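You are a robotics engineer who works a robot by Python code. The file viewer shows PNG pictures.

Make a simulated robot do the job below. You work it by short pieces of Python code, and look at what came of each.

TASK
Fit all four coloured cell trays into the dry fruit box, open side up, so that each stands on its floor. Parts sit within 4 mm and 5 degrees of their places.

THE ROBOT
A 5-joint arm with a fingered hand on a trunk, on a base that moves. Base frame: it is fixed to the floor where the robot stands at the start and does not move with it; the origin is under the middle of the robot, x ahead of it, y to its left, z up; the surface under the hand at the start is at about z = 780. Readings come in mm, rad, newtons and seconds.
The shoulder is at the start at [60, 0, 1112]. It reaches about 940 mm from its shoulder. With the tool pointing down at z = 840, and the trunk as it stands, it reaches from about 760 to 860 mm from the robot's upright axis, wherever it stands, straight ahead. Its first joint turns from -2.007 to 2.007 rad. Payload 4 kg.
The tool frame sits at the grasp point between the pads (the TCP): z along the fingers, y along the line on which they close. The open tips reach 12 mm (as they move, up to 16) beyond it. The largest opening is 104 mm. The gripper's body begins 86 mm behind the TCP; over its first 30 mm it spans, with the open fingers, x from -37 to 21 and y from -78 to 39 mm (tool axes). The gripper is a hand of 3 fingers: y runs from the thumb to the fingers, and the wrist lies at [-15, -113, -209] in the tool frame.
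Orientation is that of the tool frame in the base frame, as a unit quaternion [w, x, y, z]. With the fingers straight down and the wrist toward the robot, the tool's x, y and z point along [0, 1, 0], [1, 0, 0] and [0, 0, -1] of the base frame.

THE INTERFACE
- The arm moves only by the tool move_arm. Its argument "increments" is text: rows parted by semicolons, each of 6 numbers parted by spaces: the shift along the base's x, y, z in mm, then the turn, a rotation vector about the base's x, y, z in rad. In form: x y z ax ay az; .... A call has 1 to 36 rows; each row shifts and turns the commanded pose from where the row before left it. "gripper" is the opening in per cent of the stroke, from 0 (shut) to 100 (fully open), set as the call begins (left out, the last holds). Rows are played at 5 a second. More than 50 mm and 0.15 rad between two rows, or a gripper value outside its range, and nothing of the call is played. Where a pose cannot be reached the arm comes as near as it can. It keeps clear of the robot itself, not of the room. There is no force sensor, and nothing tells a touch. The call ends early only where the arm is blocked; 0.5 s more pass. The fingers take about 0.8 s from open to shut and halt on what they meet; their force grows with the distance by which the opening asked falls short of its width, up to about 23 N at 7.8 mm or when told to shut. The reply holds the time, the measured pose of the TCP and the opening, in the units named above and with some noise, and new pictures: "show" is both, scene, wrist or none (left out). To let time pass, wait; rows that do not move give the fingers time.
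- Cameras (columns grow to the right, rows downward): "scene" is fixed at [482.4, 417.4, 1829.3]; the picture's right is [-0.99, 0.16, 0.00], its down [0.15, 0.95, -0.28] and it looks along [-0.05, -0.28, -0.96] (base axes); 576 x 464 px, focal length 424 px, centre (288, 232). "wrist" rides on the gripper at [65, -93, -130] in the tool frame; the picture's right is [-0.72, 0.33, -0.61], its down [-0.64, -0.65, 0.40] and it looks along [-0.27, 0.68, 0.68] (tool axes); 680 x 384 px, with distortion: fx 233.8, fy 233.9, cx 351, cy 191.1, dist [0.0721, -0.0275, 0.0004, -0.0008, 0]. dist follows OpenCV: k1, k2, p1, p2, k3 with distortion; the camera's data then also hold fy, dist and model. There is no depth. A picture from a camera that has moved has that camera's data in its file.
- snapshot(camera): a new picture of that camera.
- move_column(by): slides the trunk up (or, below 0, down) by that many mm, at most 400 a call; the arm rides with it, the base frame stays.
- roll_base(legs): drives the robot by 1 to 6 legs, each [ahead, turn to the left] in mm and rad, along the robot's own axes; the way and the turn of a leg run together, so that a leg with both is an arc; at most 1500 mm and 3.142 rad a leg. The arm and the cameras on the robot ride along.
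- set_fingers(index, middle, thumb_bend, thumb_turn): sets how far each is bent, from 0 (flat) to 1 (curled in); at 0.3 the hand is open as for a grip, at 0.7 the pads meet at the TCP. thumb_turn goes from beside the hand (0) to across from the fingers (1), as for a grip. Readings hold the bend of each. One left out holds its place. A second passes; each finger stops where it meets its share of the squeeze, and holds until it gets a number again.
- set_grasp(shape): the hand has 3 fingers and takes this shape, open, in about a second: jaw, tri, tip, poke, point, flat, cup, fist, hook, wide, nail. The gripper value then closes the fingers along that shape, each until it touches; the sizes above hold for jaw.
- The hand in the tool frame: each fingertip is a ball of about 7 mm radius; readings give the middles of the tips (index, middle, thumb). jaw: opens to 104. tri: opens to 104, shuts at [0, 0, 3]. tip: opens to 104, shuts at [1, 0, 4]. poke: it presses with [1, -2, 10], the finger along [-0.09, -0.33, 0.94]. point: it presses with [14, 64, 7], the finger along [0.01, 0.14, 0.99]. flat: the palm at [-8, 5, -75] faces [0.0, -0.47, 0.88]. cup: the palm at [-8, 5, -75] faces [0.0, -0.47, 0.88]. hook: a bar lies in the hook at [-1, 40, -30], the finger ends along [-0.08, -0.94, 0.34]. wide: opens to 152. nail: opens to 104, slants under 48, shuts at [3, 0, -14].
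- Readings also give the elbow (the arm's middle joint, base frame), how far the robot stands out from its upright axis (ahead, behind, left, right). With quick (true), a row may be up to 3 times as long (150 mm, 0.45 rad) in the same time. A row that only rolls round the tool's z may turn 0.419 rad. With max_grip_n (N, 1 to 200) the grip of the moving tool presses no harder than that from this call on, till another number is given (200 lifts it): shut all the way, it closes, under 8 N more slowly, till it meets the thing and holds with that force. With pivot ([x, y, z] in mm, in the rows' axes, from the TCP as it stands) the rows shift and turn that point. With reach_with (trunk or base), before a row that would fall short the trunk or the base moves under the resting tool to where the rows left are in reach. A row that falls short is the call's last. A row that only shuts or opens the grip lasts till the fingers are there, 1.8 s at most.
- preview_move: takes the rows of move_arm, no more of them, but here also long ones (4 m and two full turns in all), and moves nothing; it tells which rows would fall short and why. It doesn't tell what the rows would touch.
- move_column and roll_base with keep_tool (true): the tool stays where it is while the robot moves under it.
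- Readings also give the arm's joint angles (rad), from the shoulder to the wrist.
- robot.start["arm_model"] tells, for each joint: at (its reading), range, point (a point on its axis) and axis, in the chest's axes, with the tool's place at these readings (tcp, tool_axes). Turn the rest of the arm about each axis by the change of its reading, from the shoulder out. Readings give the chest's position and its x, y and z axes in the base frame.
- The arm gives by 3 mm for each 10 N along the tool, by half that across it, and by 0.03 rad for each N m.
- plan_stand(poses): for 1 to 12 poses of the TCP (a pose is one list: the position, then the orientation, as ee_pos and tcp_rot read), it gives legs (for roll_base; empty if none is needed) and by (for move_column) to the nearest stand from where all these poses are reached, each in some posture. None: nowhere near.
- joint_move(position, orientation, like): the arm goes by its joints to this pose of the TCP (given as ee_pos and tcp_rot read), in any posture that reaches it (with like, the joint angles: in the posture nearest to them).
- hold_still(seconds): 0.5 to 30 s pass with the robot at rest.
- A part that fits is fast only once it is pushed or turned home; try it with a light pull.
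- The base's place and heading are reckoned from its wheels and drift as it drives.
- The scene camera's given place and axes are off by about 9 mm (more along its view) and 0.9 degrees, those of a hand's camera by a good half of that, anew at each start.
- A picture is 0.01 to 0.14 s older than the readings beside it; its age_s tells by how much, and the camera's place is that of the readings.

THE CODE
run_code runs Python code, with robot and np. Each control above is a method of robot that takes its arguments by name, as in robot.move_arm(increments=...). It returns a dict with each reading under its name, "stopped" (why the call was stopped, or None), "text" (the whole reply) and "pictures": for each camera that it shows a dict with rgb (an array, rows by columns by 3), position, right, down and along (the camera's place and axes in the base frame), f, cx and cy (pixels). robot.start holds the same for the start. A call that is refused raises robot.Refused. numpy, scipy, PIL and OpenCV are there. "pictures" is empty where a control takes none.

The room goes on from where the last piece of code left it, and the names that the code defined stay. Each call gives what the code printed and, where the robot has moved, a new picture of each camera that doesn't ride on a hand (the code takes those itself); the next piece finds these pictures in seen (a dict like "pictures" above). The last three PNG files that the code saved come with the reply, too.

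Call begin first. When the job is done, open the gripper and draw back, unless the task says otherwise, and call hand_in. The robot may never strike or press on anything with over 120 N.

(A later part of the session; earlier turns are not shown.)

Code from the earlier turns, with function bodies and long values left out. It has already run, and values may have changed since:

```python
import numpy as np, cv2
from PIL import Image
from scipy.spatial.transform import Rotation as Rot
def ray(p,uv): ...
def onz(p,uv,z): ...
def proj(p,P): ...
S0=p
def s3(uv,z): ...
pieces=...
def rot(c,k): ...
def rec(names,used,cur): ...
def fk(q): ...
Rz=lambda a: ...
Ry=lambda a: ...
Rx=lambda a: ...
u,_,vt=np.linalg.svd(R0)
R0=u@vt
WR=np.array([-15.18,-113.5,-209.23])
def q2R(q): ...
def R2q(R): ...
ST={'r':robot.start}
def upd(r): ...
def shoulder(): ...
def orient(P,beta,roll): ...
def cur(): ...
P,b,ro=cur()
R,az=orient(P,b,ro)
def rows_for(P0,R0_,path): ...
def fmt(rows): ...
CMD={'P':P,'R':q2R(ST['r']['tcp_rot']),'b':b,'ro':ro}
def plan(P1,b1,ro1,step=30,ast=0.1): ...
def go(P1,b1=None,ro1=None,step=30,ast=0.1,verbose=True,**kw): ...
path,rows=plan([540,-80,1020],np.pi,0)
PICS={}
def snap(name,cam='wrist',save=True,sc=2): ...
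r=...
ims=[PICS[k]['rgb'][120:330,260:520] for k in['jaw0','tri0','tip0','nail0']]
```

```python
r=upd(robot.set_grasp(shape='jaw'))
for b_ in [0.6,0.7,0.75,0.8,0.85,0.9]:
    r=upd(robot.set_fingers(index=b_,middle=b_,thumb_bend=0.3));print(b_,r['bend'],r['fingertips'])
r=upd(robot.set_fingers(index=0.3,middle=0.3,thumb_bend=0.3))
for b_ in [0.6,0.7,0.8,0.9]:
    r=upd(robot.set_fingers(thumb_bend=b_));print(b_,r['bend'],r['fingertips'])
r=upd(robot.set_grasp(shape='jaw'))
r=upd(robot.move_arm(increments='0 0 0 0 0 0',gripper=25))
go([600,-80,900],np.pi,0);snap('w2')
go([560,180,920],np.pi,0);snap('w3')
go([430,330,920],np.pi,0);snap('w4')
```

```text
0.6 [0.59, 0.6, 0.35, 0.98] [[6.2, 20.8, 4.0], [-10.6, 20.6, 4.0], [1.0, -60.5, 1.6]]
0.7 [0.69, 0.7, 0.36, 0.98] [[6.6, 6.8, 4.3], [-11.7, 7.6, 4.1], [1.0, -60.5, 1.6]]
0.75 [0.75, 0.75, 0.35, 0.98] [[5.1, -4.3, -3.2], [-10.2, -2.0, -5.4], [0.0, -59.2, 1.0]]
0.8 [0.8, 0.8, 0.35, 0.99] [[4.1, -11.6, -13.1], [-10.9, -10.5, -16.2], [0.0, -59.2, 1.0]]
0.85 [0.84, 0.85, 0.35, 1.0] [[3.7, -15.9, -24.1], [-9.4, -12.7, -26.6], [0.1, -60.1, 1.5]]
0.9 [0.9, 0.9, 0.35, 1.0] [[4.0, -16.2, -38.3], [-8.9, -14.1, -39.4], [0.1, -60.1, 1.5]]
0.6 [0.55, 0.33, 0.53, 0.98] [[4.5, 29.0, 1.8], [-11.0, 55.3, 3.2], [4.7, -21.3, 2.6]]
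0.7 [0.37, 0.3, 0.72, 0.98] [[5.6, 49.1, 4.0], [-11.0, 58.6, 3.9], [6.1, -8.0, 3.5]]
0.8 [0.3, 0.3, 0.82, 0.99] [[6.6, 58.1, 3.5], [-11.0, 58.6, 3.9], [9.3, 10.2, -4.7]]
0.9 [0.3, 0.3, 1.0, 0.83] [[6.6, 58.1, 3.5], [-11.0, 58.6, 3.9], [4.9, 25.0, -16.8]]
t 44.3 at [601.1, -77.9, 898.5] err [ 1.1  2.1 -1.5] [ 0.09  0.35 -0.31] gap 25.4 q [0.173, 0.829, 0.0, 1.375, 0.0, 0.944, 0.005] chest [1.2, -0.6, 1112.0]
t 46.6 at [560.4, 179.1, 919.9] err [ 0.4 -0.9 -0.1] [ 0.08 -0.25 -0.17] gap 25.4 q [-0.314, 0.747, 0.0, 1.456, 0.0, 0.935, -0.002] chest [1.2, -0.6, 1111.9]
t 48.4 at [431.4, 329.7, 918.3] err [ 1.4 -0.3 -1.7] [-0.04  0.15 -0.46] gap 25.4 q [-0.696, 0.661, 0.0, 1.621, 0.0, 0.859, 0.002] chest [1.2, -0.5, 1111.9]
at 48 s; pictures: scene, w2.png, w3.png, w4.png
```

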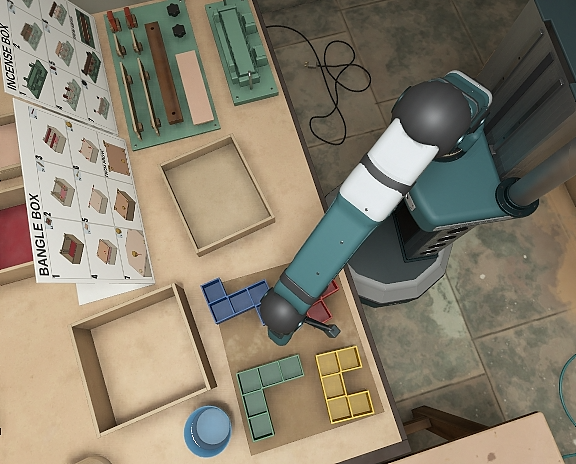

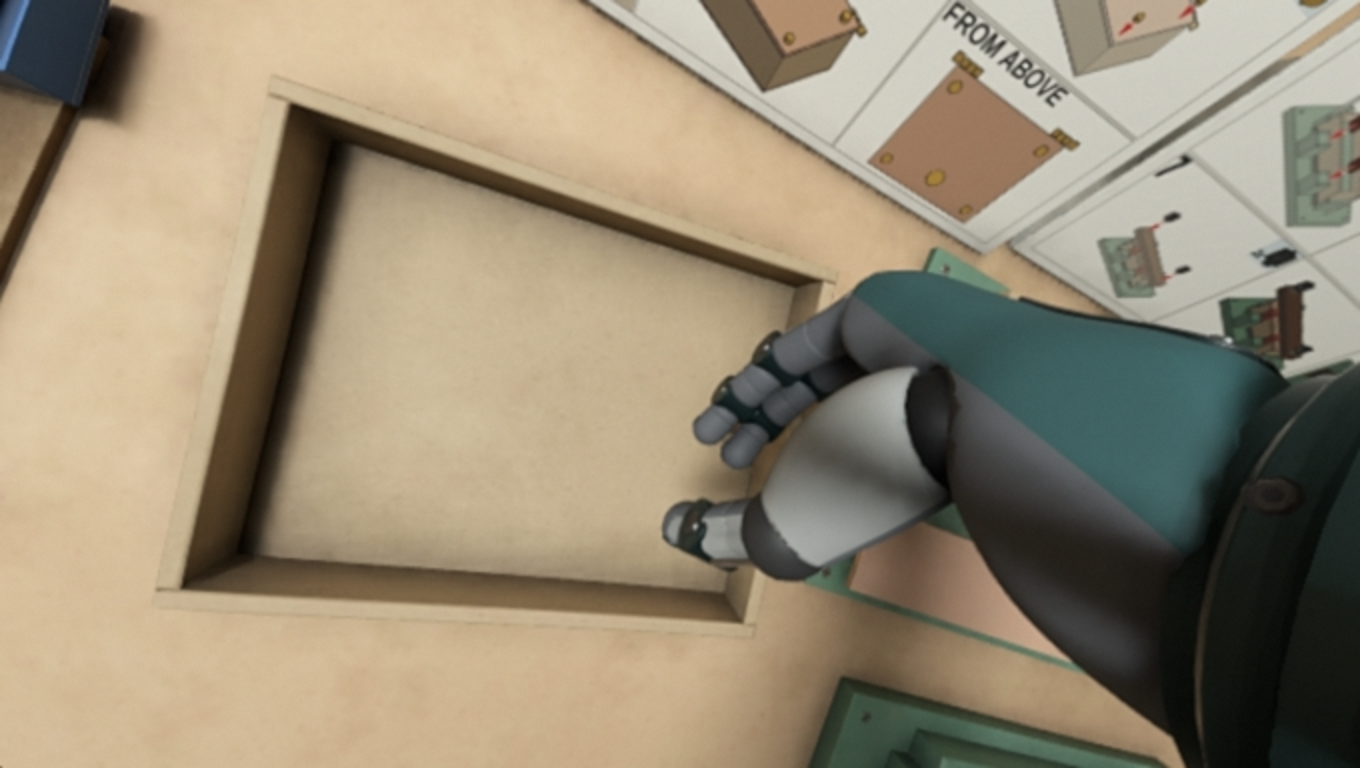

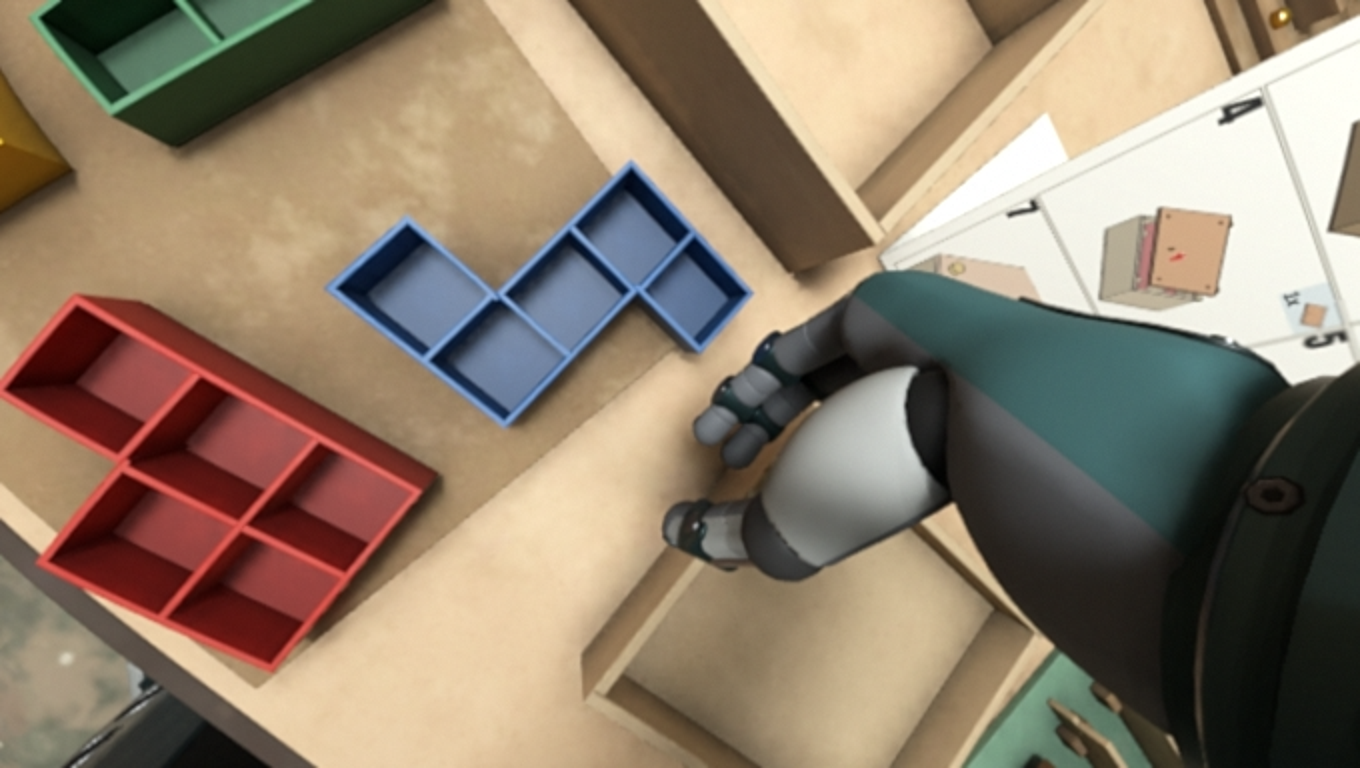

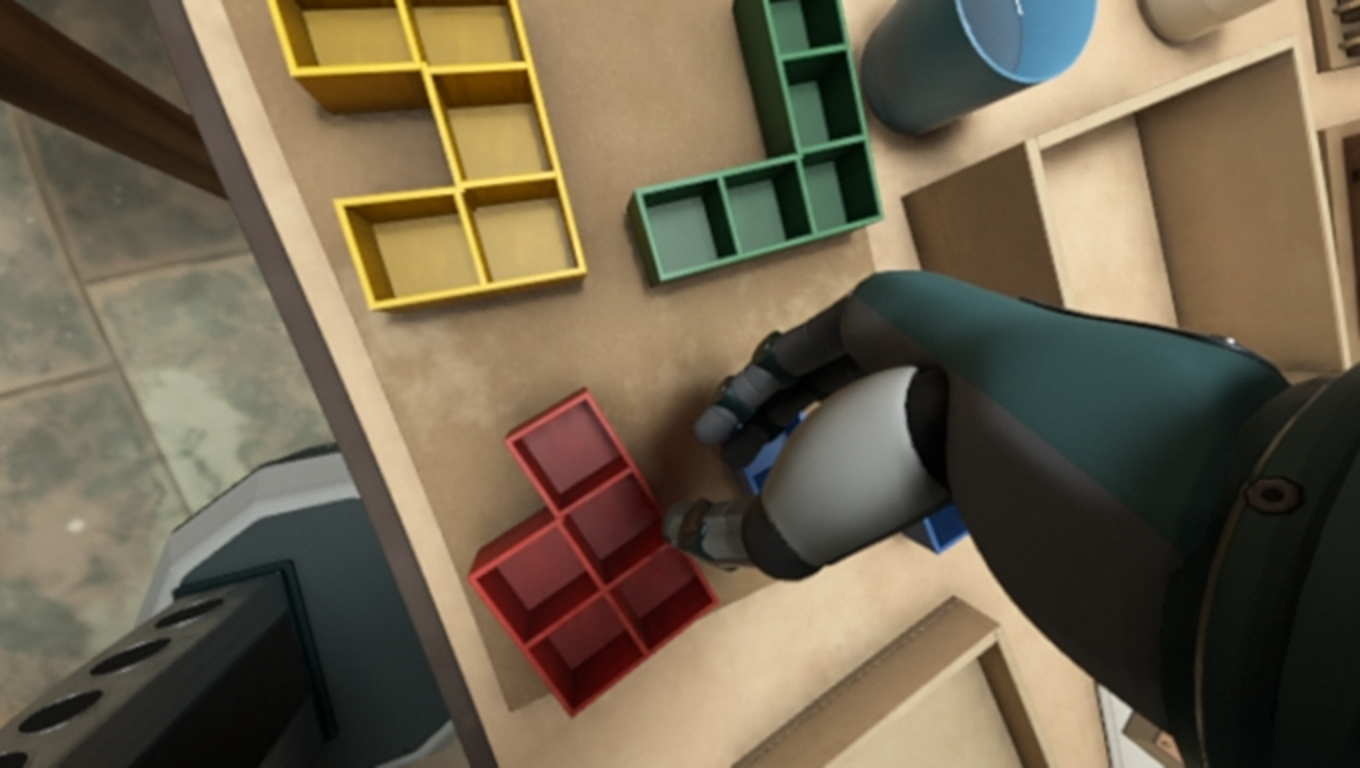

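```python
BD=np.pi-np.arctan2(0.6,0.8)
go([450,400,940],np.pi,0);snap('w5')
go([450,420,940],np.pi,-1.2);snap('w6')
go([480,330,940],np.pi,1.2);snap('w7')
```

```text
t 49.5 at [450.0, 401.6, 937.4] err [ 0.   1.6 -2.6] [-0.21  0.11 -0.25] gap 25.4 q [-0.773, 0.805, 0.0, 1.297, 0.0, 1.044, 0.005] chest [1.0, -0.6, 1111.9]
t 52.5 at [450.4, 420.1, 938.8] err [ 0.4  0.1 -1.2] [ 0.05  0.04 -0.16] gap 25.4 q [-0.869, 0.813, 0.0, 1.276, 0.0, 1.052, -1.201] chest [1.0, -0.4, 1111.9]
t 58.5 at [481.5, 330.7, 939.4] err [ 1.5  0.7 -0.6] [-0.07  0.02 -0.33] gap 25.4 q [-0.593, 0.63, 0.0, 1.602, 0.0, 0.911, 1.203] chest [1.1, -0.4, 1111.9]
at 59 s; pictures: scene, w5.png, w6.png, w7.png
```

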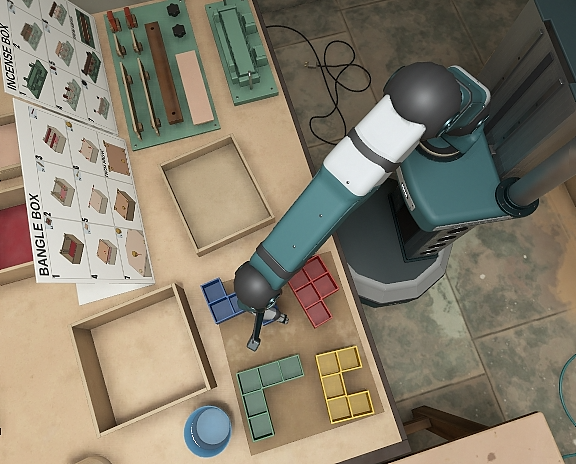

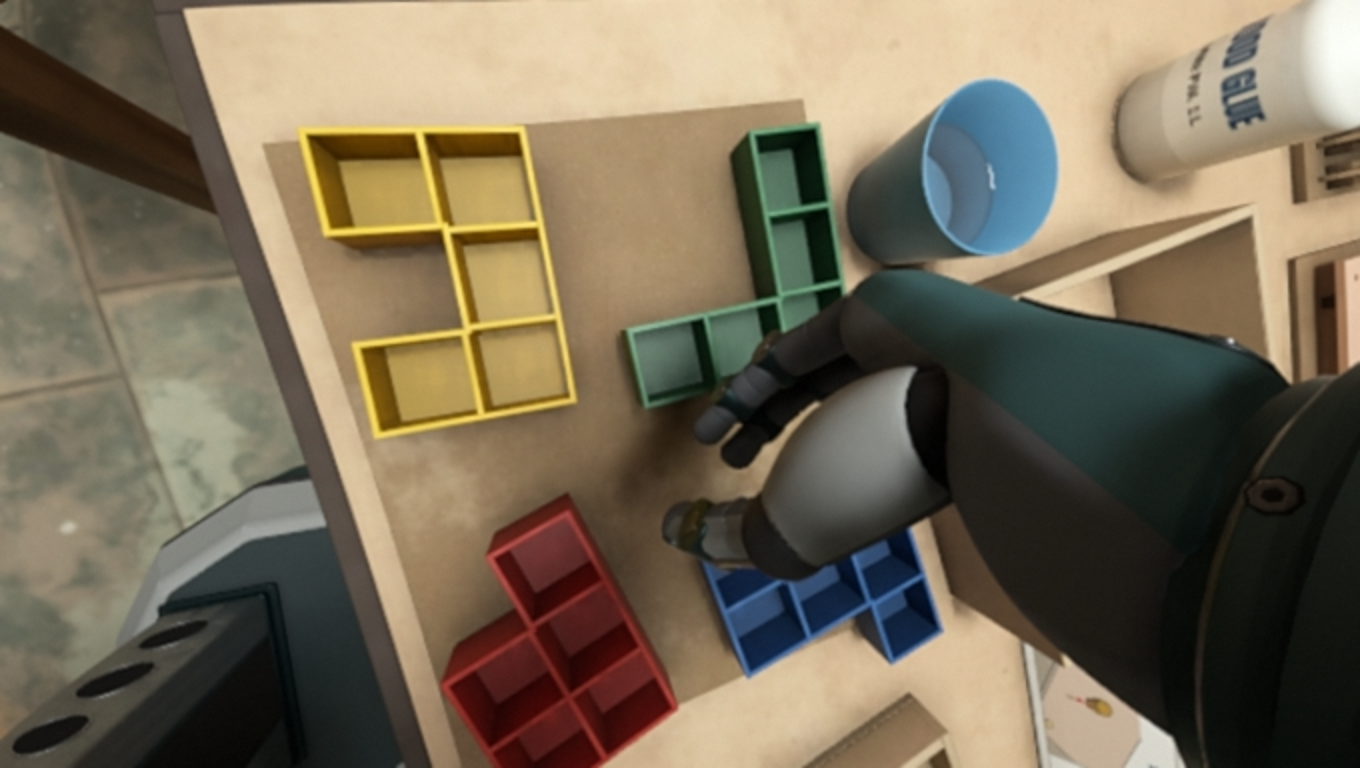

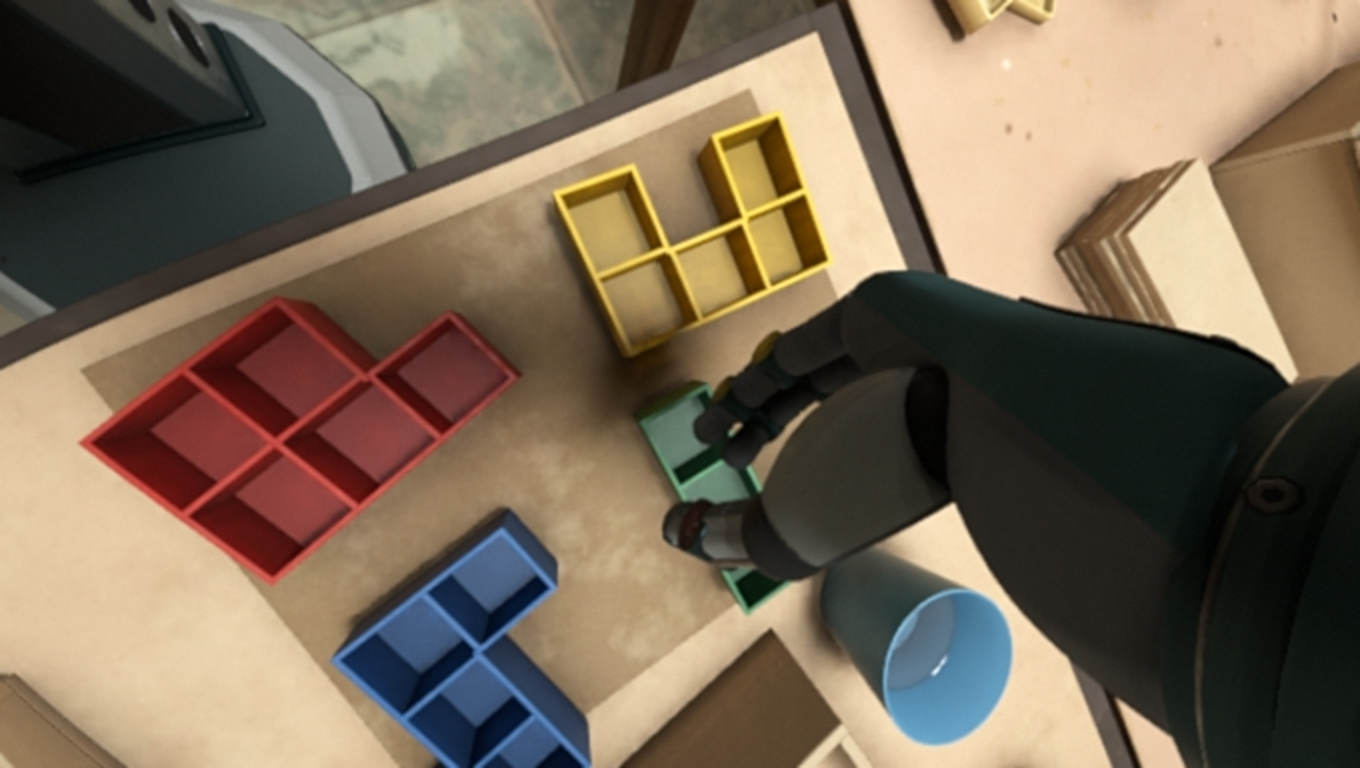

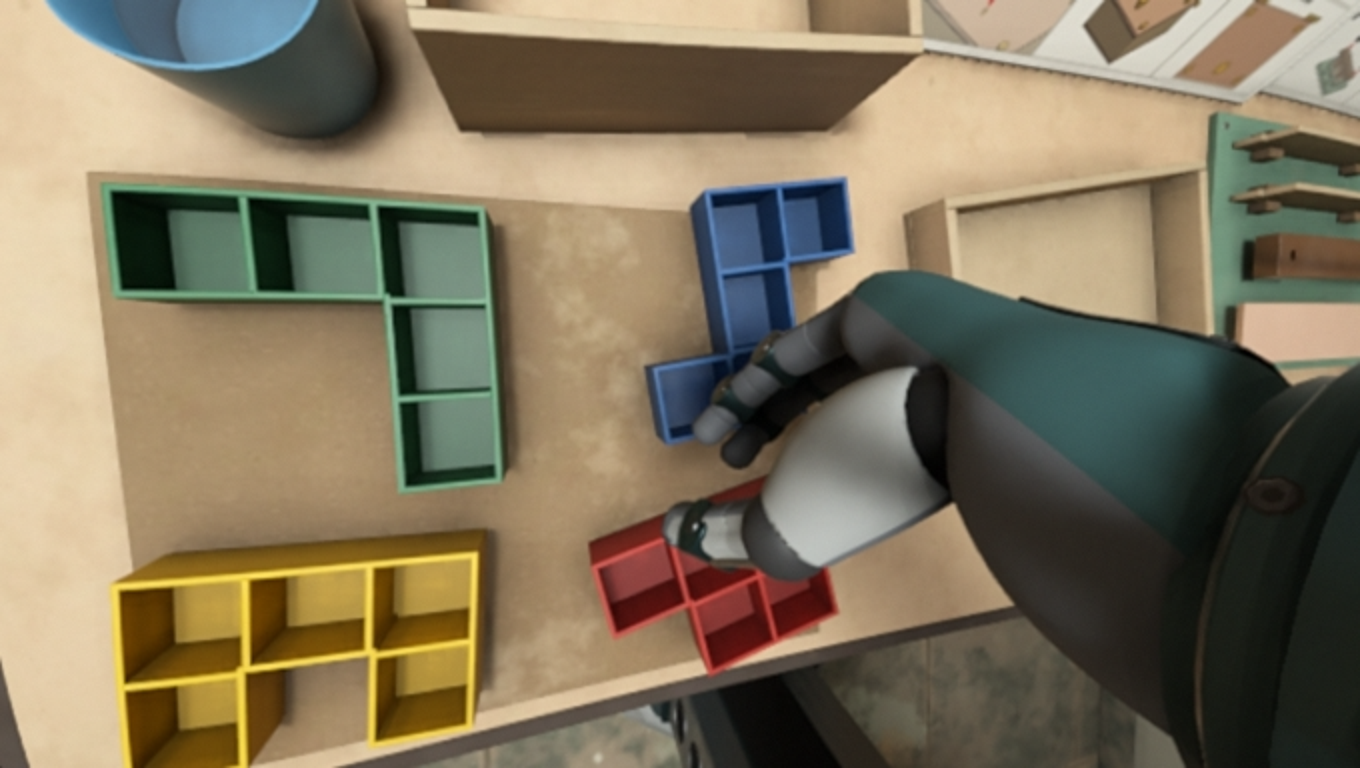

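```python
go([520,200,930],BD,0);snap('w8')
go([540,-40,900],BD,0);snap('w9')
go([560,40,950],np.pi,1.3);snap('w10')
```

```text
t 62.7 at [520.3, 201.7, 931.2] err [0.3 1.7 1.2] [0.08 0.13 0.  ] gap 25.4 q [-0.384, 0.38, 0.0, 2.168, 0.0, -0.049, 0.003] chest [1.0, -0.5, 1111.9]
t 65.1 at [539.0, -39.2, 900.1] err [-1.   0.8  0.1] [-0.01  0.03  0.04] gap 25.4 q [0.113, 0.417, 0.0, 2.246, 0.0, -0.168, -0.002] chest [1.0, -0.3, 1111.9]
t 69.5 at [560.0, 41.0, 949.7] err [ 0.   1.  -0.3] [-0.   -0.16 -0.06] gap 25.4 q [-0.007, 0.518, 0.0, 1.761, 0.0, 0.859, 1.304] chest [1.1, -0.5, 1111.9]
at 69 s; pictures: scene, w8.png, w9.png, w10.png
```

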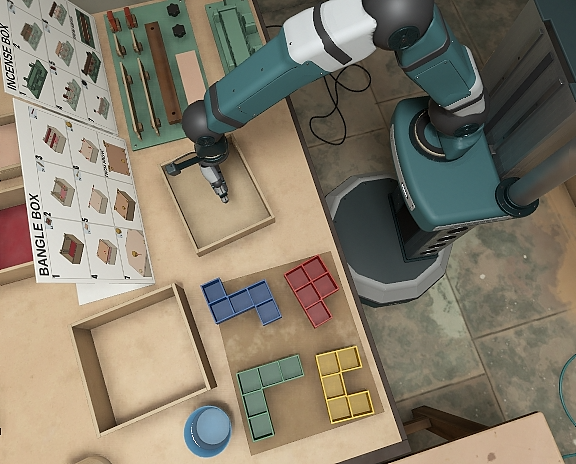

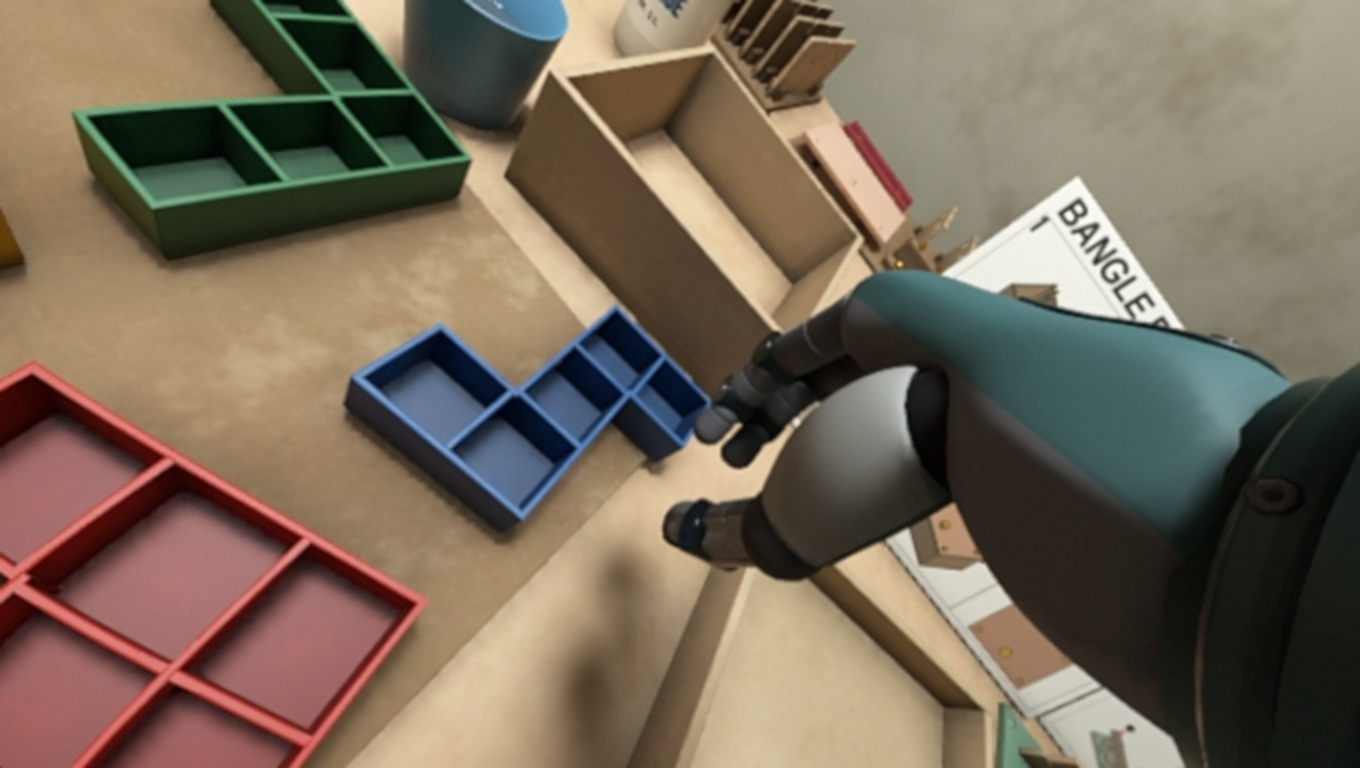

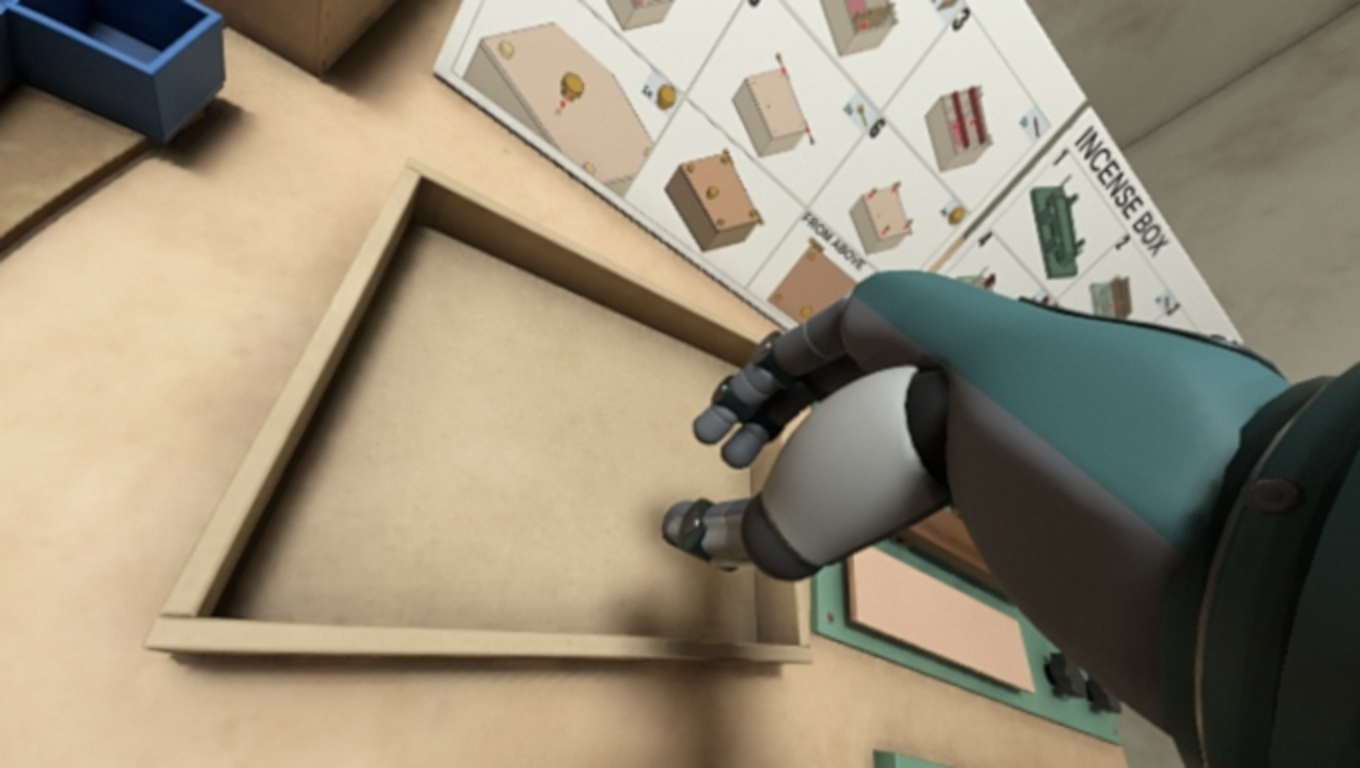

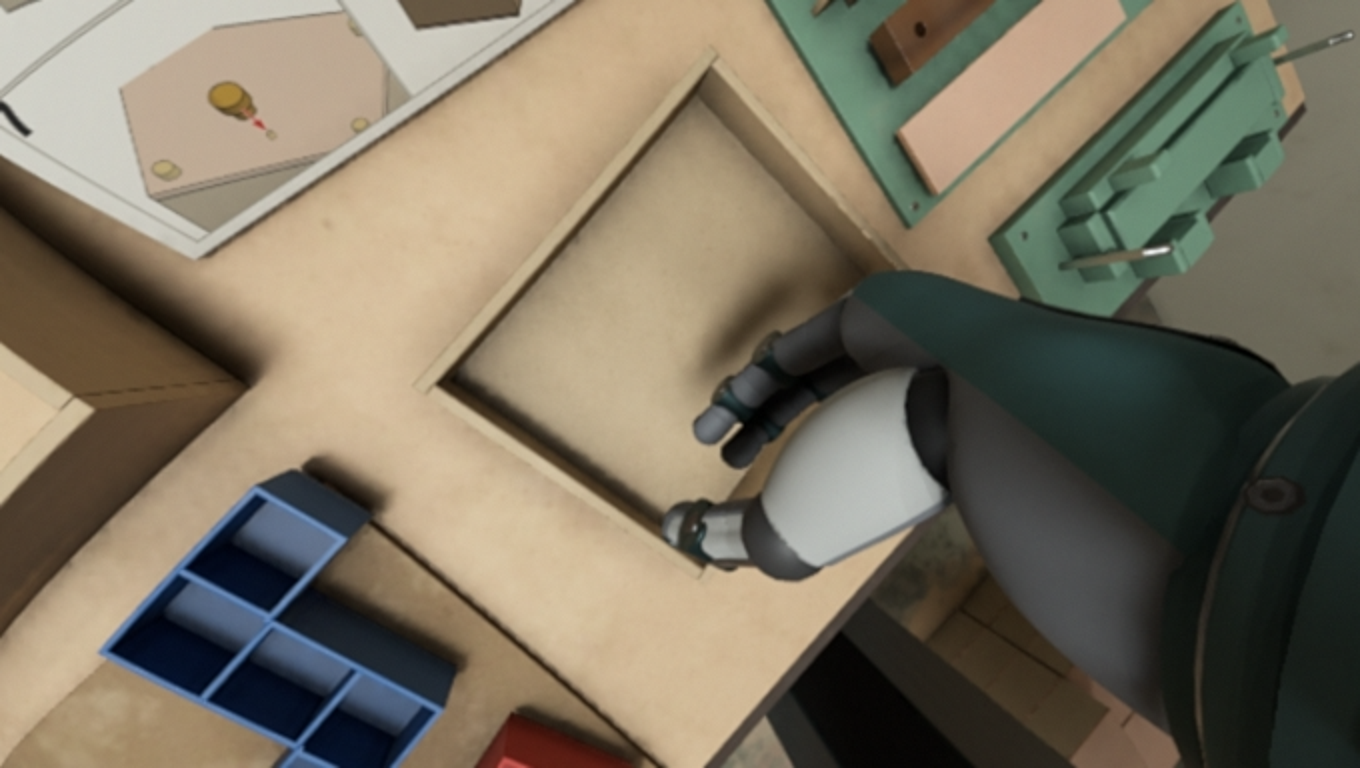

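```python
from scipy.optimize import least_squares
obs=[]
def add(v,o,d):
    for k,uv in d.items(): obs.append((v,o,k,(np.array(uv,float)+0.5)/(3 if v=='s0' else 2)-0.5))
add('w1','bo',{(1,1):(356,144),(1,-1):(759,271),(-1,-1):(700,538),(-1,1):(283,501)})
add('w2','bo',{(1,1):(273,76),(1,-1):(837,275),(-1,-1):(753,636),(-1,1):(156,605)})
add('w9','bo',{(1,1):(411,158),(-1,-1):(811,662),(-1,1):(146,647)})
add('w10','bo',{(1,1):(414,387),(1,-1):(713,47),(-1,1):(700,577)})
add('w1','bi',{(1,1):(368,162),(1,-1):(745,279),(-1,-1):(694,528),(-1,1):(302,488)})
add('w2','bi',{(1,1):(291,102),(1,-1):(822,283),(-1,-1):(742,623),(-1,1):(182,589)})
add('w9','bi',{(1,1):(422,176),(-1,-1):(799,645),(-1,1):(211,616)})
add('w2','bf',{(1,1):(333,140),(1,-1):(795,287),(-1,-1):(726,592),(-1,1):(240,553)})
add('w3','B',{(3,0):(753,293),(2,0):(698,354),(0,1):(507,427),(0,3):(326,289),(1,3):(407,217),(3,2):(631,160)})
add('w8','B',{(0,1):(519,521),(0,3):(351,375),(1,3):(441,323),(3,2):(617,307),(2,0):(679,446)})
add('w10','B',{(3,0):(256,486),(2,0):(348,538),(0,1):(444,711),(3,2):(100,653)})
add('w7','B',{(3,0):(847,177),(2,0):(855,253),(3,2):(706,190),(1,3):(645,366),(0,3):(665,444)})
add('w5','B',{(0,1):(748,676),(2,0):(892,662),(3,0):(942,630)})
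add('w6','B',{(0,1):(332,659),(0,3):(501,524),(1,3):(557,586)})
add('w3','R',{(2,3):(76,295),(2,0):(424,490),(0,0):(272,672),(0,2):(37,564)})
add('w4','R',{(0,0):(573,717),(2,0):(718,602),(2,3):(586,391),(1,3):(505,440),(0,2):(468,577)})
add('w6','R',{(0,0):(79,443),(2,0):(274,584),(2,3):(521,376),(1,3):(450,312),(0,2):(275,297)})
add('w7','R',{(0,0):(838,612),(0,2):(711,673),(1,3):(614,637),(2,3):(591,565)})
add('w7','G',{(0,0):(503,482),(3,0):(486,207),(3,3):(102,183),(2,3):(114,297),(0,1):(399,492)})
add('w4','G',{(0,0):(659,283),(0,1):(635,190),(3,0):(883,218)})
add('w5','G',{(0,0):(646,408),(0,1):(624,329),(3,3):(819,123),(2,3):(749,130)})
add('w8','G',{(0,0):(153,209),(0,1):(73,112),(3,0):(471,159)})
add('w5','Y',{(0,0):(376,437),(2,0):(577,402),(2,3):(524,126),(0,3):(299,128),(0,2):(326,237),(0,1):(353,343)})
add('w6','Y',{(0,0):(554,192),(2,0):(628,356),(2,3):(831,262),(0,3):(779,113),(0,2):(712,134),(0,1):(635,165)})
add('w4','Y',{(0,0):(371,310),(2,0):(586,275),(0,1):(334,200),(0,2):(292,77)})
add('w7','Y',{(0,0):(473,727),(2,0):(479,550),(2,3):(113,585),(0,1):(370,745)})
PICS['s0']=dict(S0)
add('s0','bo',{(1,-1):(474,495),(-1,-1):(698,402),(-1,1):(825,652),(1,1):(594,755)})
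add('s0','B',{(3,0):(602,858),(2,0):(657,835),(0,1):(795,840),(0,3):(845,952),(1,3):(791,976),(3,2):(650,970)})
add('s0','R',{(2,0):(853,824),(0,0):(953,766),(0,2):(1017,864),(1,3):(996,951),(2,3):(946,983)})
add('s0','G',{(3,0):(711,1120),(0,0):(895,1063),(0,1):(912,1126),(2,3):(822,1305),(3,3):(760,1325)})
add('s0','Y',{(2,0):(947,1066),(0,0):(1070,1039),(0,1):(1085,1102),(0,2):(1110,1172),(0,3):(1123,1239),(2,3):(995,1269)})
def camfix(p,c):
    A=np.array([p['right'],p['down'],p['along']]).T
    u,_,vt=np.linalg.svd(A);A=u@vt
    q=dict(p);q['position']=p['position']+A@c[:3]
    A2=A@Rot.from_rotvec(c[3:6]).as_matrix()
    q['right'],q['down'],q['along']=A2.T
    return q
def corner_dir(n,k):
    d=np.zeros(2)
    for c in pieces[n]:
        v=np.array(c)+0.5-k
        if abs(v).max()<0.6: d+=v
    return np.sign(d)
views=sorted(set(o[0] for o in obs if o[0]!='s0'))
def unpack(x):
    return dict(cw=x[:6],cs=x[6:12],box=x[12:15],bd=x[15:20],td=x[20:23],T={n:x[23+3*i:26+3*i] for i,n in enumerate('BRGY')},dv={v:x[35+6*i:41+6*i] for i,v in enumerate(views)})
def point(u,o,k):
    if o in('bo','bi','bf'):
        a,b,t,zr,zf=u['bd']; e=t if o=='bo' else 0
        l=np.array([k[0]*(a/2+e),k[1]*(b/2+e),0]);return Rz(u['box'][2])@l+[u['box'][0],u['box'][1],zf if o=='bf' else zr]
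    pit,c,z=u['td'];l=np.array(k)*pit+corner_dir(o,np.array(k))*c;T=u['T'][o]
    return Rz(T[2])@np.r_[l,0]+[T[0],T[1],z]
def res(x):
    u=unpack(x);r=[]
    cams={v:camfix(PICS[v],u['cw']+u['dv'][v]) for v in views};cams['s0']=camfix(S0,u['cs'])
    for v,o,k,uv in obs: r+=list((proj(cams[v],point(u,o,k))[0]-uv)/0.5)
    r+=list(u['cw']/[4,4,4,.008,.008,.008])+list(u['cs']/[9,9,15,.015,.015,.015])
    for v in views: r+=list(u['dv'][v]/[.4,.4,.4,.002,.002,.002])
    return np.array(r)
x0=np.r_[np.zeros(12),600,-18,0.28,202,252,6,820,785,50,1,820,521,182,.245,372,191,.37,458,414,.127,322,419,.05,np.zeros(6*len(views))]
sol=least_squares(res,x0,loss='soft_l1',x_scale='jac')
U=unpack(sol.x)
np.set_printoptions(precision=3)
for k,v in U.items(): print(k,v)
rr=res(sol.x)[:2*len(obs)].reshape(-1,2)*0.5
print('rms',np.sqrt((rr**2).mean()),[ (obs[i][:3],rr[i]) for i in np.where(np.abs(rr).max(1)>1.2)[0]])
cov=np.linalg.inv(sol.jac.T@sol.jac);print(np.sqrt(np.diag(cov))[:35])
```

```text
cw [-5.913 -2.251 -5.53  -0.005 -0.004  0.007]
cs [  3.018  -2.738 -14.6     0.006   0.01   -0.005]
box [587.255 -23.382   0.294]
bd [198.235 248.552   7.823 821.217 786.705]
td [ 49.896   0.881 823.049]
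T {'B': array([506.345, 178.103,   0.267]), 'R': array([354.602, 185.645,   0.365]), 'G': array([442.691, 411.645,   0.128]), 'Y': array([305.796, 414.551,   0.06 ])}
dv {'w1': array([-0.065,  0.039, -0.771, -0.001, -0.002, -0.   ]), 'w10': array([ 0.089, -0.041,  0.09 , -0.001,  0.001,  0.001]), 'w2': array([ 0.162, -0.033,  0.057, -0.001,  0.001,  0.   ]), 'w3': array([-1.015, -0.115,  0.072,  0.004, -0.001,  0.001]), 'w4': array([ 0.46 , -0.085, -0.056,  0.001,  0.001, -0.   ]), 'w5': array([ 0.053, -0.074, -0.132,  0.001, -0.001,  0.002]), 'w6': array([-0.06 ,  0.05 , -0.181, -0.   ,  0.001, -0.   ]), 'w7': array([-0.164,  0.119,  1.048, -0.001, -0.   , -0.   ]), 'w8': array([ 0.217,  0.249, -0.208, -0.001, -0.   , -0.003]), 'w9': array([-0.185, -0.096,  0.353,  0.   , -0.   , -0.   ])}
rms 0.7405401016955228 [(('w2', 'bo', (1, -1)), array([ 0.658, -1.221])), (('w10', 'bo', (1, 1)), array([ 1.301, -0.507])), (('w10', 'bo', (-1, 1)), array([3.141, 3.013])), (('w1', 'bi', (1, -1)), array([ 1.396, -1.088])), (('w9', 'bi', (-1, 1)), array([-5.254,  0.218])), (('w2', 'bf', (-1, -1)), array([-1.246, -0.548])), (('w2', 'bf', (-1, 1)), array([-1.217, -0.144])), (('w3', 'B', (0, 1)), array([-1.339,  0.328])), (('w8', 'B', (2, 0)), array([1.765, 1.484])), (('w7', 'B', (1, 3)), array([4.169, 0.667])), (('w6', 'B', (0, 3)), array([0.913, 1.206])), (('w3', 'R', (2, 0)), array([-1.223,  0.433])), (('w6', 'R', (2, 3)), array([-1.529,  0.91 ])), (('w5', 'G', (0, 1)), array([ 1.562, -0.036])), (('s0', 'Y', (0, 2)), array([-1.96 , -0.306]))]
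[0.685 0.578 1.228 0.002 0.001 0.002 7.081 5.462 2.489 0.005 0.007 0.003 0.578 0.632 0.003 0.958 1.251 0.205 1.196 1.413 0.147 0.108 1.324 0.493 0.511 0.003
 0.554 0.528 0.003 0.536 0.574 0.003 0.603 0.606 0.003]
at 69 s; pictures: none, as the robot has not moved
```

```python
from scipy.ndimage import map_coordinates, gaussian_filter
hp=np.array([(686,420),(716,372),(756,327),(848,283),(878,263),(930,264),(1020,290),(1250,336),(1290,371),(1360,356),(1360,768),(1176,768),(1156,734),(1056,654),(976,564),(948,516),(815,581),(780,588),(720,576),(657,543),(657,502),(680,470),(676,445)])/2
HM=np.zeros((384,680),np.uint8);cv2.fillPoly(HM,[np.round(hp).astype(np.int32)],1)
def tray_edges(n,pit,c,t,td):
    # list of (p0,p1,inward normal(toward rim), kind) in tray frame, z=0 rim
    cells=set(pieces[n]);E=[]
    for (i,j) in cells:
        ctr=np.array([i+.5,j+.5])*pit
        for d in [(1,0),(-1,0),(0,1),(0,-1)]:
            dv=np.array(d,float);tv=np.array([-d[1],d[0]],float);h=pit/2-7
            if (i+d[0],j+d[1]) in cells:
                m=ctr+dv*(pit/2-td/2);E.append((m-tv*h,m+tv*h,dv,'in'))
            else:
                m=ctr+dv*(pit/2-c-t);E.append((m-tv*h,m+tv*h,dv,'in'))
                m=ctr+dv*(pit/2-c);E.append((m-tv*h,m+tv*h,-dv,'out'))
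    return E
def tray_pts(n,dims,ns=6):
    E=tray_edges(n,*dims);s=np.linspace(0,1,ns)[:,None]
    P=np.vstack([e[0]+(e[1]-e[0])*s for e in E]);N=np.vstack([np.tile(e[2],(ns,1)) for e in E]);K=np.concatenate([[e[3]=='in']*ns for e in E])
    return np.c_[P,np.zeros(len(P))],np.c_[N,np.zeros(len(P))],K
def box_pts(a,b,t,ns=25):
    P=[];N=[];K=[]
    for d,hh,ll in [((1,0),a/2,b/2),((-1,0),a/2,b/2),((0,1),b/2,a/2),((0,-1),b/2,a/2)]:
        dv=np.array(d,float);tv=np.array([-d[1],d[0]],float)
        for s in np.linspace(-.93,.93,ns):
            P+=[dv*hh+tv*s*ll,dv*(hh+t)+tv*s*ll];N+=[dv,-dv];K+=[True,False]
    P=np.array(P);N=np.array(N)
    return np.c_[P,np.zeros(len(P))],np.c_[N,np.zeros(len(P))],np.array(K)
def prep(p):
    if 'fimg' not in p:
        im=p['rgb'].astype(float)
        p['fimg']=[gaussian_filter(im[...,k],0.5) for k in range(3)]
    return p['fimg']
def find_edges(p,cam,Pw,Nw,K,rng=2.0,thr=5,mask=True):
    im=prep(p);H,W=im[0].shape
    Tw=np.cross(Nw,[0,0,1.]);uv=proj(cam,Pw);tt=proj(cam,Pw+Tw*0.5)-uv;nn=proj(cam,Pw+Nw*0.5)-uv
    tt/=np.linalg.norm(tt,axis=1)[:,None]+1e-12;n2=np.c_[-tt[:,1],tt[:,0]];n2*=np.sign((n2*nn).sum(1))[:,None]
    rel=Pw-cam['position'];zc=rel@cam['along']
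    ok=(uv[:,0]>4)&(uv[:,0]<W-5)&(uv[:,1]>4)&(uv[:,1]<H-5)&(zc>0.45*np.linalg.norm(rel,axis=1))
    if W==680 and mask: ok&=HM[np.clip(uv[:,1].round().astype(int),0,H-1),np.clip(uv[:,0].round().astype(int),0,W-1)]==0
    s=np.arange(-rng-.5,rng+.51,.25)
    pr=np.zeros((len(uv),len(s),3))
    for o in(-1.5,0,1.5):
        xy=uv[:,None,:]+tt[:,None,:]*o+n2[:,None,:]*s[None,:,None]
        for k in range(3): pr[...,k]+=map_coordinates(im[k],[xy[...,1],xy[...,0]],order=3,mode='nearest',prefilter=True)/3
    g=pr[:,4:]-pr[:,:-4];sg=s[2:-2]
    gm=np.linalg.norm(g,axis=2);gl=g.sum(2)/np.sqrt(3)
    sc=np.where(K[:,None],gl,gm)
    # local maxima weighted toward the prediction
    lm=np.zeros_like(sc,bool);lm[:,1:-1]=(sc[:,1:-1]>=sc[:,:-2])&(sc[:,1:-1]>sc[:,2:])
    w=np.where(lm,sc*np.exp(-(sg/(rng*0.9))**2/2),-1);k=w.argmax(1);ar=np.arange(len(k))
    ok&=(w[ar,k]>0)&(sc[ar,k]>thr);k=np.clip(k,1,len(sg)-2)
    a,b,c=sc[ar,k-1],sc[ar,k],sc[ar,k+1];off=sg[k]+0.25*np.clip(0.5*(a-c)/(a-2*b+c-1e-9),-1,1)
    return ok,uv+n2*off[:,None],n2
def unpack2(x):
    return dict(cw=x[:6],box=x[6:9],bd=x[9:13],td=x[13:17],zt=x[17],T={n:x[18+3*i:21+3*i] for i,n in enumerate('BRGY')},intr=x[30:33],dv={v:x[33+6*i:39+6*i] for i,v in enumerate(views)})
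def world(u,o):
    if o=='box':
        P,N,K=box_pts(*u['bd'][:3]);R=Rz(u['box'][2]);return P@R.T+[u['box'][0],u['box'][1],u['bd'][3]],N@R.T,K
    P,N,K=tray_pts(o,u['td']);T=u['T'][o];R=Rz(T[2]);return P@R.T+[T[0],T[1],u['zt']],N@R.T,K
def camv(u,v):
    c=camfix(PICS[v],u['cw']+u['dv'][v]);c['f']=c['f']*(1+u['intr'][0]);c['fy']=c['fy']*(1+u['intr'][0]);c['cx']+=u['intr'][1];c['cy']+=u['intr'][2];return c
x=np.r_[U['cw'],U['box'],200,250,7.5,821,49.9,0.9,2.8,2.8,823,np.concatenate([U['T'][n] for n in 'BRGY']),0,0,0,np.concatenate([U['dv'][v] for v in views])]
objs=['box','B','R','G','Y']
for it,rng in enumerate([2.5,2,1.5]):
    u=unpack2(x);M=[];Wd={o:world(u,o) for o in objs}
    for v in views:
        cam=camv(u,v)
        for o in objs:
            ok,e,n2=find_edges(PICS[v],cam,*Wd[o],rng=rng)
            if ok.sum()>10: M.append((v,o,ok,e[ok],n2[ok]))
    def res2(x):
        u=unpack2(x);Wd={o:world(u,o)[0] for o in objs};cams={v:camv(u,v) for v in views};r=[]
        for v,o,ok,e,n2 in M: r.append(((proj(cams[v],Wd[o][ok])-e)*n2).sum(1)/0.5)
        r.append(u['cw']/[4,4,4,.008,.008,.008]);r.append(u['intr']/[.002,.5,.5])
        for v in views: r.append(u['dv'][v]/np.array([.3,.3,.3,.0015,.0015,.0015])*2)
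        return np.concatenate(r)
    sol=least_squares(res2,x,loss='soft_l1',x_scale='jac',max_nfev=15);x=sol.x
    n=sum(len(m[3]) for m in M);print(it,n,np.median(np.abs(res2(x)[:n]))*0.5)
U2=unpack2(x)
for k,v in U2.items(): print(k,v)
```

```text
0 4192 0.18720171687738502
1 4164 0.15622718400003133
code11:41: RuntimeWarning: invalid value encountered in cast
  if W==680 and mask: ok&=HM[np.clip(uv[:,1].round().astype(int),0,H-1),np.clip(uv[:,0].round().astype(int),0,W-1)]==0
2 4118 0.15653128888499646
cw [-4.71  -1.992 -6.166 -0.003 -0.007  0.008]
box [587.09  -23.201   0.294]
bd [201.053 251.755   7.187 820.858]
td [49.951  0.491  3.075  3.   ]
zt 823.9081742640926
T {'B': array([506.339, 177.227,   0.268]), 'R': array([353.926, 185.111,   0.363]), 'G': array([442.879, 411.487,   0.127]), 'Y': array([305.745, 414.612,   0.061])}
intr [ 0.001 -0.212 -0.747]
dv {'w1': array([ 0.062,  0.067, -1.836, -0.   , -0.   , -0.002]), 'w10': array([-0.007,  0.101,  0.16 , -0.   ,  0.003,  0.001]), 'w2': array([ 0.325,  0.053, -0.405, -0.   ,  0.001, -0.001]), 'w3': array([-1.771, -0.118,  0.26 ,  0.001, -0.   , -0.001]), 'w4': array([ 0.206, -0.096, -0.088,  0.   ,  0.001, -0.001]), 'w5': array([ 0.044, -0.341, -0.281,  0.001, -0.001,  0.001]), 'w6': array([-0.536,  0.013, -0.045,  0.001, -0.   , -0.   ]), 'w7': array([-0.011,  0.047,  1.02 , -0.   ,  0.   ,  0.001]), 'w8': array([ 0.131,  0.719,  0.024, -0.003, -0.   ,  0.001]), 'w9': array([-0.95 , -0.115,  0.226, -0.   , -0.001,  0.   ])}
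at 69 s; pictures: none, as the robot has not moved
```

```python
CW=U2['cw'].copy();INTR=U2['intr'].copy()
def wcam(p,extra=np.zeros(6)):
    c=camfix(p,CW+extra);c['f']=c['f']*(1+INTR[0]);c['fy']=c['fy']*(1+INTR[0]);c['cx']+=INTR[1];c['cy']+=INTR[2];return c
def toolcam(p):
    c=wcam(p);R=p['R'];c['position']=R.T@(c['position']-p['ee'])
    for k in('right','down','along'): c[k]=R.T@c[k]
    return c
tc=toolcam(PICS['w2']);print(tc['position'],tc['right'],tc['down'],tc['along'])
print('tips px',proj(tc,PICS['w2']['tips'])*2+0.5)
def onx(uv,x):
    d=ray(tc,(np.array(uv,float)+.5)/2-.5);return tc['position']+d*((x-tc['position'][0])/d[:,0])[:,None]
print(onx([(709,428)],6.4),onx([(735,402)],7),onx([(778,361)],8),onx([(870,315)],10))
def tri(lst):
    A=np.zeros((3,3));b=np.zeros(3)
    for v,uv in lst:
        c=camv(U2,v);d=ray(c,(np.array(uv,float)+.5)/2-.5)[0];d/=np.linalg.norm(d);M=np.eye(3)-np.outer(d,d);A+=M;b+=M@c['position']
    return np.linalg.solve(A,b)
print('frame top near-right',tri([('w7',(923,53)),('w10',(93,408)),('w3',(885,238))]))
print('frame top near-left',tri([('w7',(410,29)),('w8',(552,71)),('w4',(1027,141))]))
print('frame bot near-left',tri([('w7',(461,131)),('w8',(506,176)),('w4',(903,199)),('w6',(772,630))]))
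print('frame bot near-right',tri([('w7',(829,130)),('w10',(247,386)),('w3',(793,274))]))
print('green bottom (0,0)',tri([('w3',(176,147)),('w8',(168,259))]))
print('blue bottom (2,0)',tri([('w1',(211,159)),('w2',(80,107)),('w9',(164,143)),('w10',(371,514))]))
print('board corner',tri([('w5',(263,145)),('w6',(750,90))]),tri([('w4',(511,711)),('w6',(81,369)),('w3',(258,687))]),tri([('w5',(803,100)),('w7',(88,172))]))
print('table corner',tri([('w5',(184,9)),('w6',(817,32))]))
print('cup rim ctr',tri([('w5',(990,168)),('w6',(947,667))]))
print('card corner',tri([('w9',(434,73)),('w10',(197,259))]),'card top',tri([('w9',(1087,104)),('w1',(1215,-10))]))
im=cv2.resize(PICS['w2']['rgb'][120:320,310:500],None,fx=6,fy=6,interpolation=cv2.INTER_CUBIC)
for t in proj(tc,PICS['w2']['tips']): cv2.circle(im,(int((t[0]-310+.5)*6),int((t[1]-120+.5)*6)),int(7*234/170*6),(255,0,0),1)
Image.fromarray(im).save('fing.png')
def overlay(p,cam,sets,name,sc=2,crop=None):
    im=cv2.resize(p['rgb'],None,fx=sc,fy=sc,interpolation=cv2.INTER_CUBIC)
    for P,col in sets:
        rel=P-cam['position'];P=P[rel@cam['along']>0.4*np.linalg.norm(rel,axis=1)]
        if len(P)==0: continue
        for t in proj(cam,P):
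            if np.isfinite(t).all() and abs(t).max()<2000: cv2.circle(im,(int(((t[0]+.5)*sc-.5)*16),int(((t[1]+.5)*sc-.5)*16)),16,col,-1,cv2.LINE_AA,4)
    if crop: im=im[crop[1]*sc:crop[3]*sc,crop[0]*sc:crop[2]*sc]
    Image.fromarray(im).save(name+'.png')
overlay(PICS['w3'],camv(U2,'w3'),[(world(U2,o)[0],(255,255,0)) for o in objs],'ov',sc=3,crop=(0,0,540,384))
```

```text
[  70.583  -98.677 -131.417] [-0.725  0.327 -0.606] [-0.635 -0.657  0.406] [-0.265  0.68   0.684]
tips px [[712.351 426.398]
 [740.549 449.838]
 [687.689 522.723]]
[[ 6.4   18.352  3.793]] [[ 7.    25.638 -9.796]] [[  8.     35.328 -31.411]] [[ 10.     25.238 -74.051]]
frame top near-right [700.315 211.109 876.159]
frame top near-left [642.812 452.427 874.291]
frame bot near-left [642.519 451.36  781.187]
frame bot near-right [700.276 209.623 781.098]
green bottom (0,0) [444.339 412.69  788.022]
blue bottom (2,0) [603.977 205.65  785.939]
board corner [269.367 567.908 789.326] [317.59  174.077 784.438] [582.812 608.662 787.069]
table corner [241.87  636.543 780.278]
cup rim ctr [669.988 539.255 856.538]
card corner [767.568 185.696 781.115] card top [ 828.694 -151.4   1039.653]
at 69 s; pictures: fing.png, ov.png
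```

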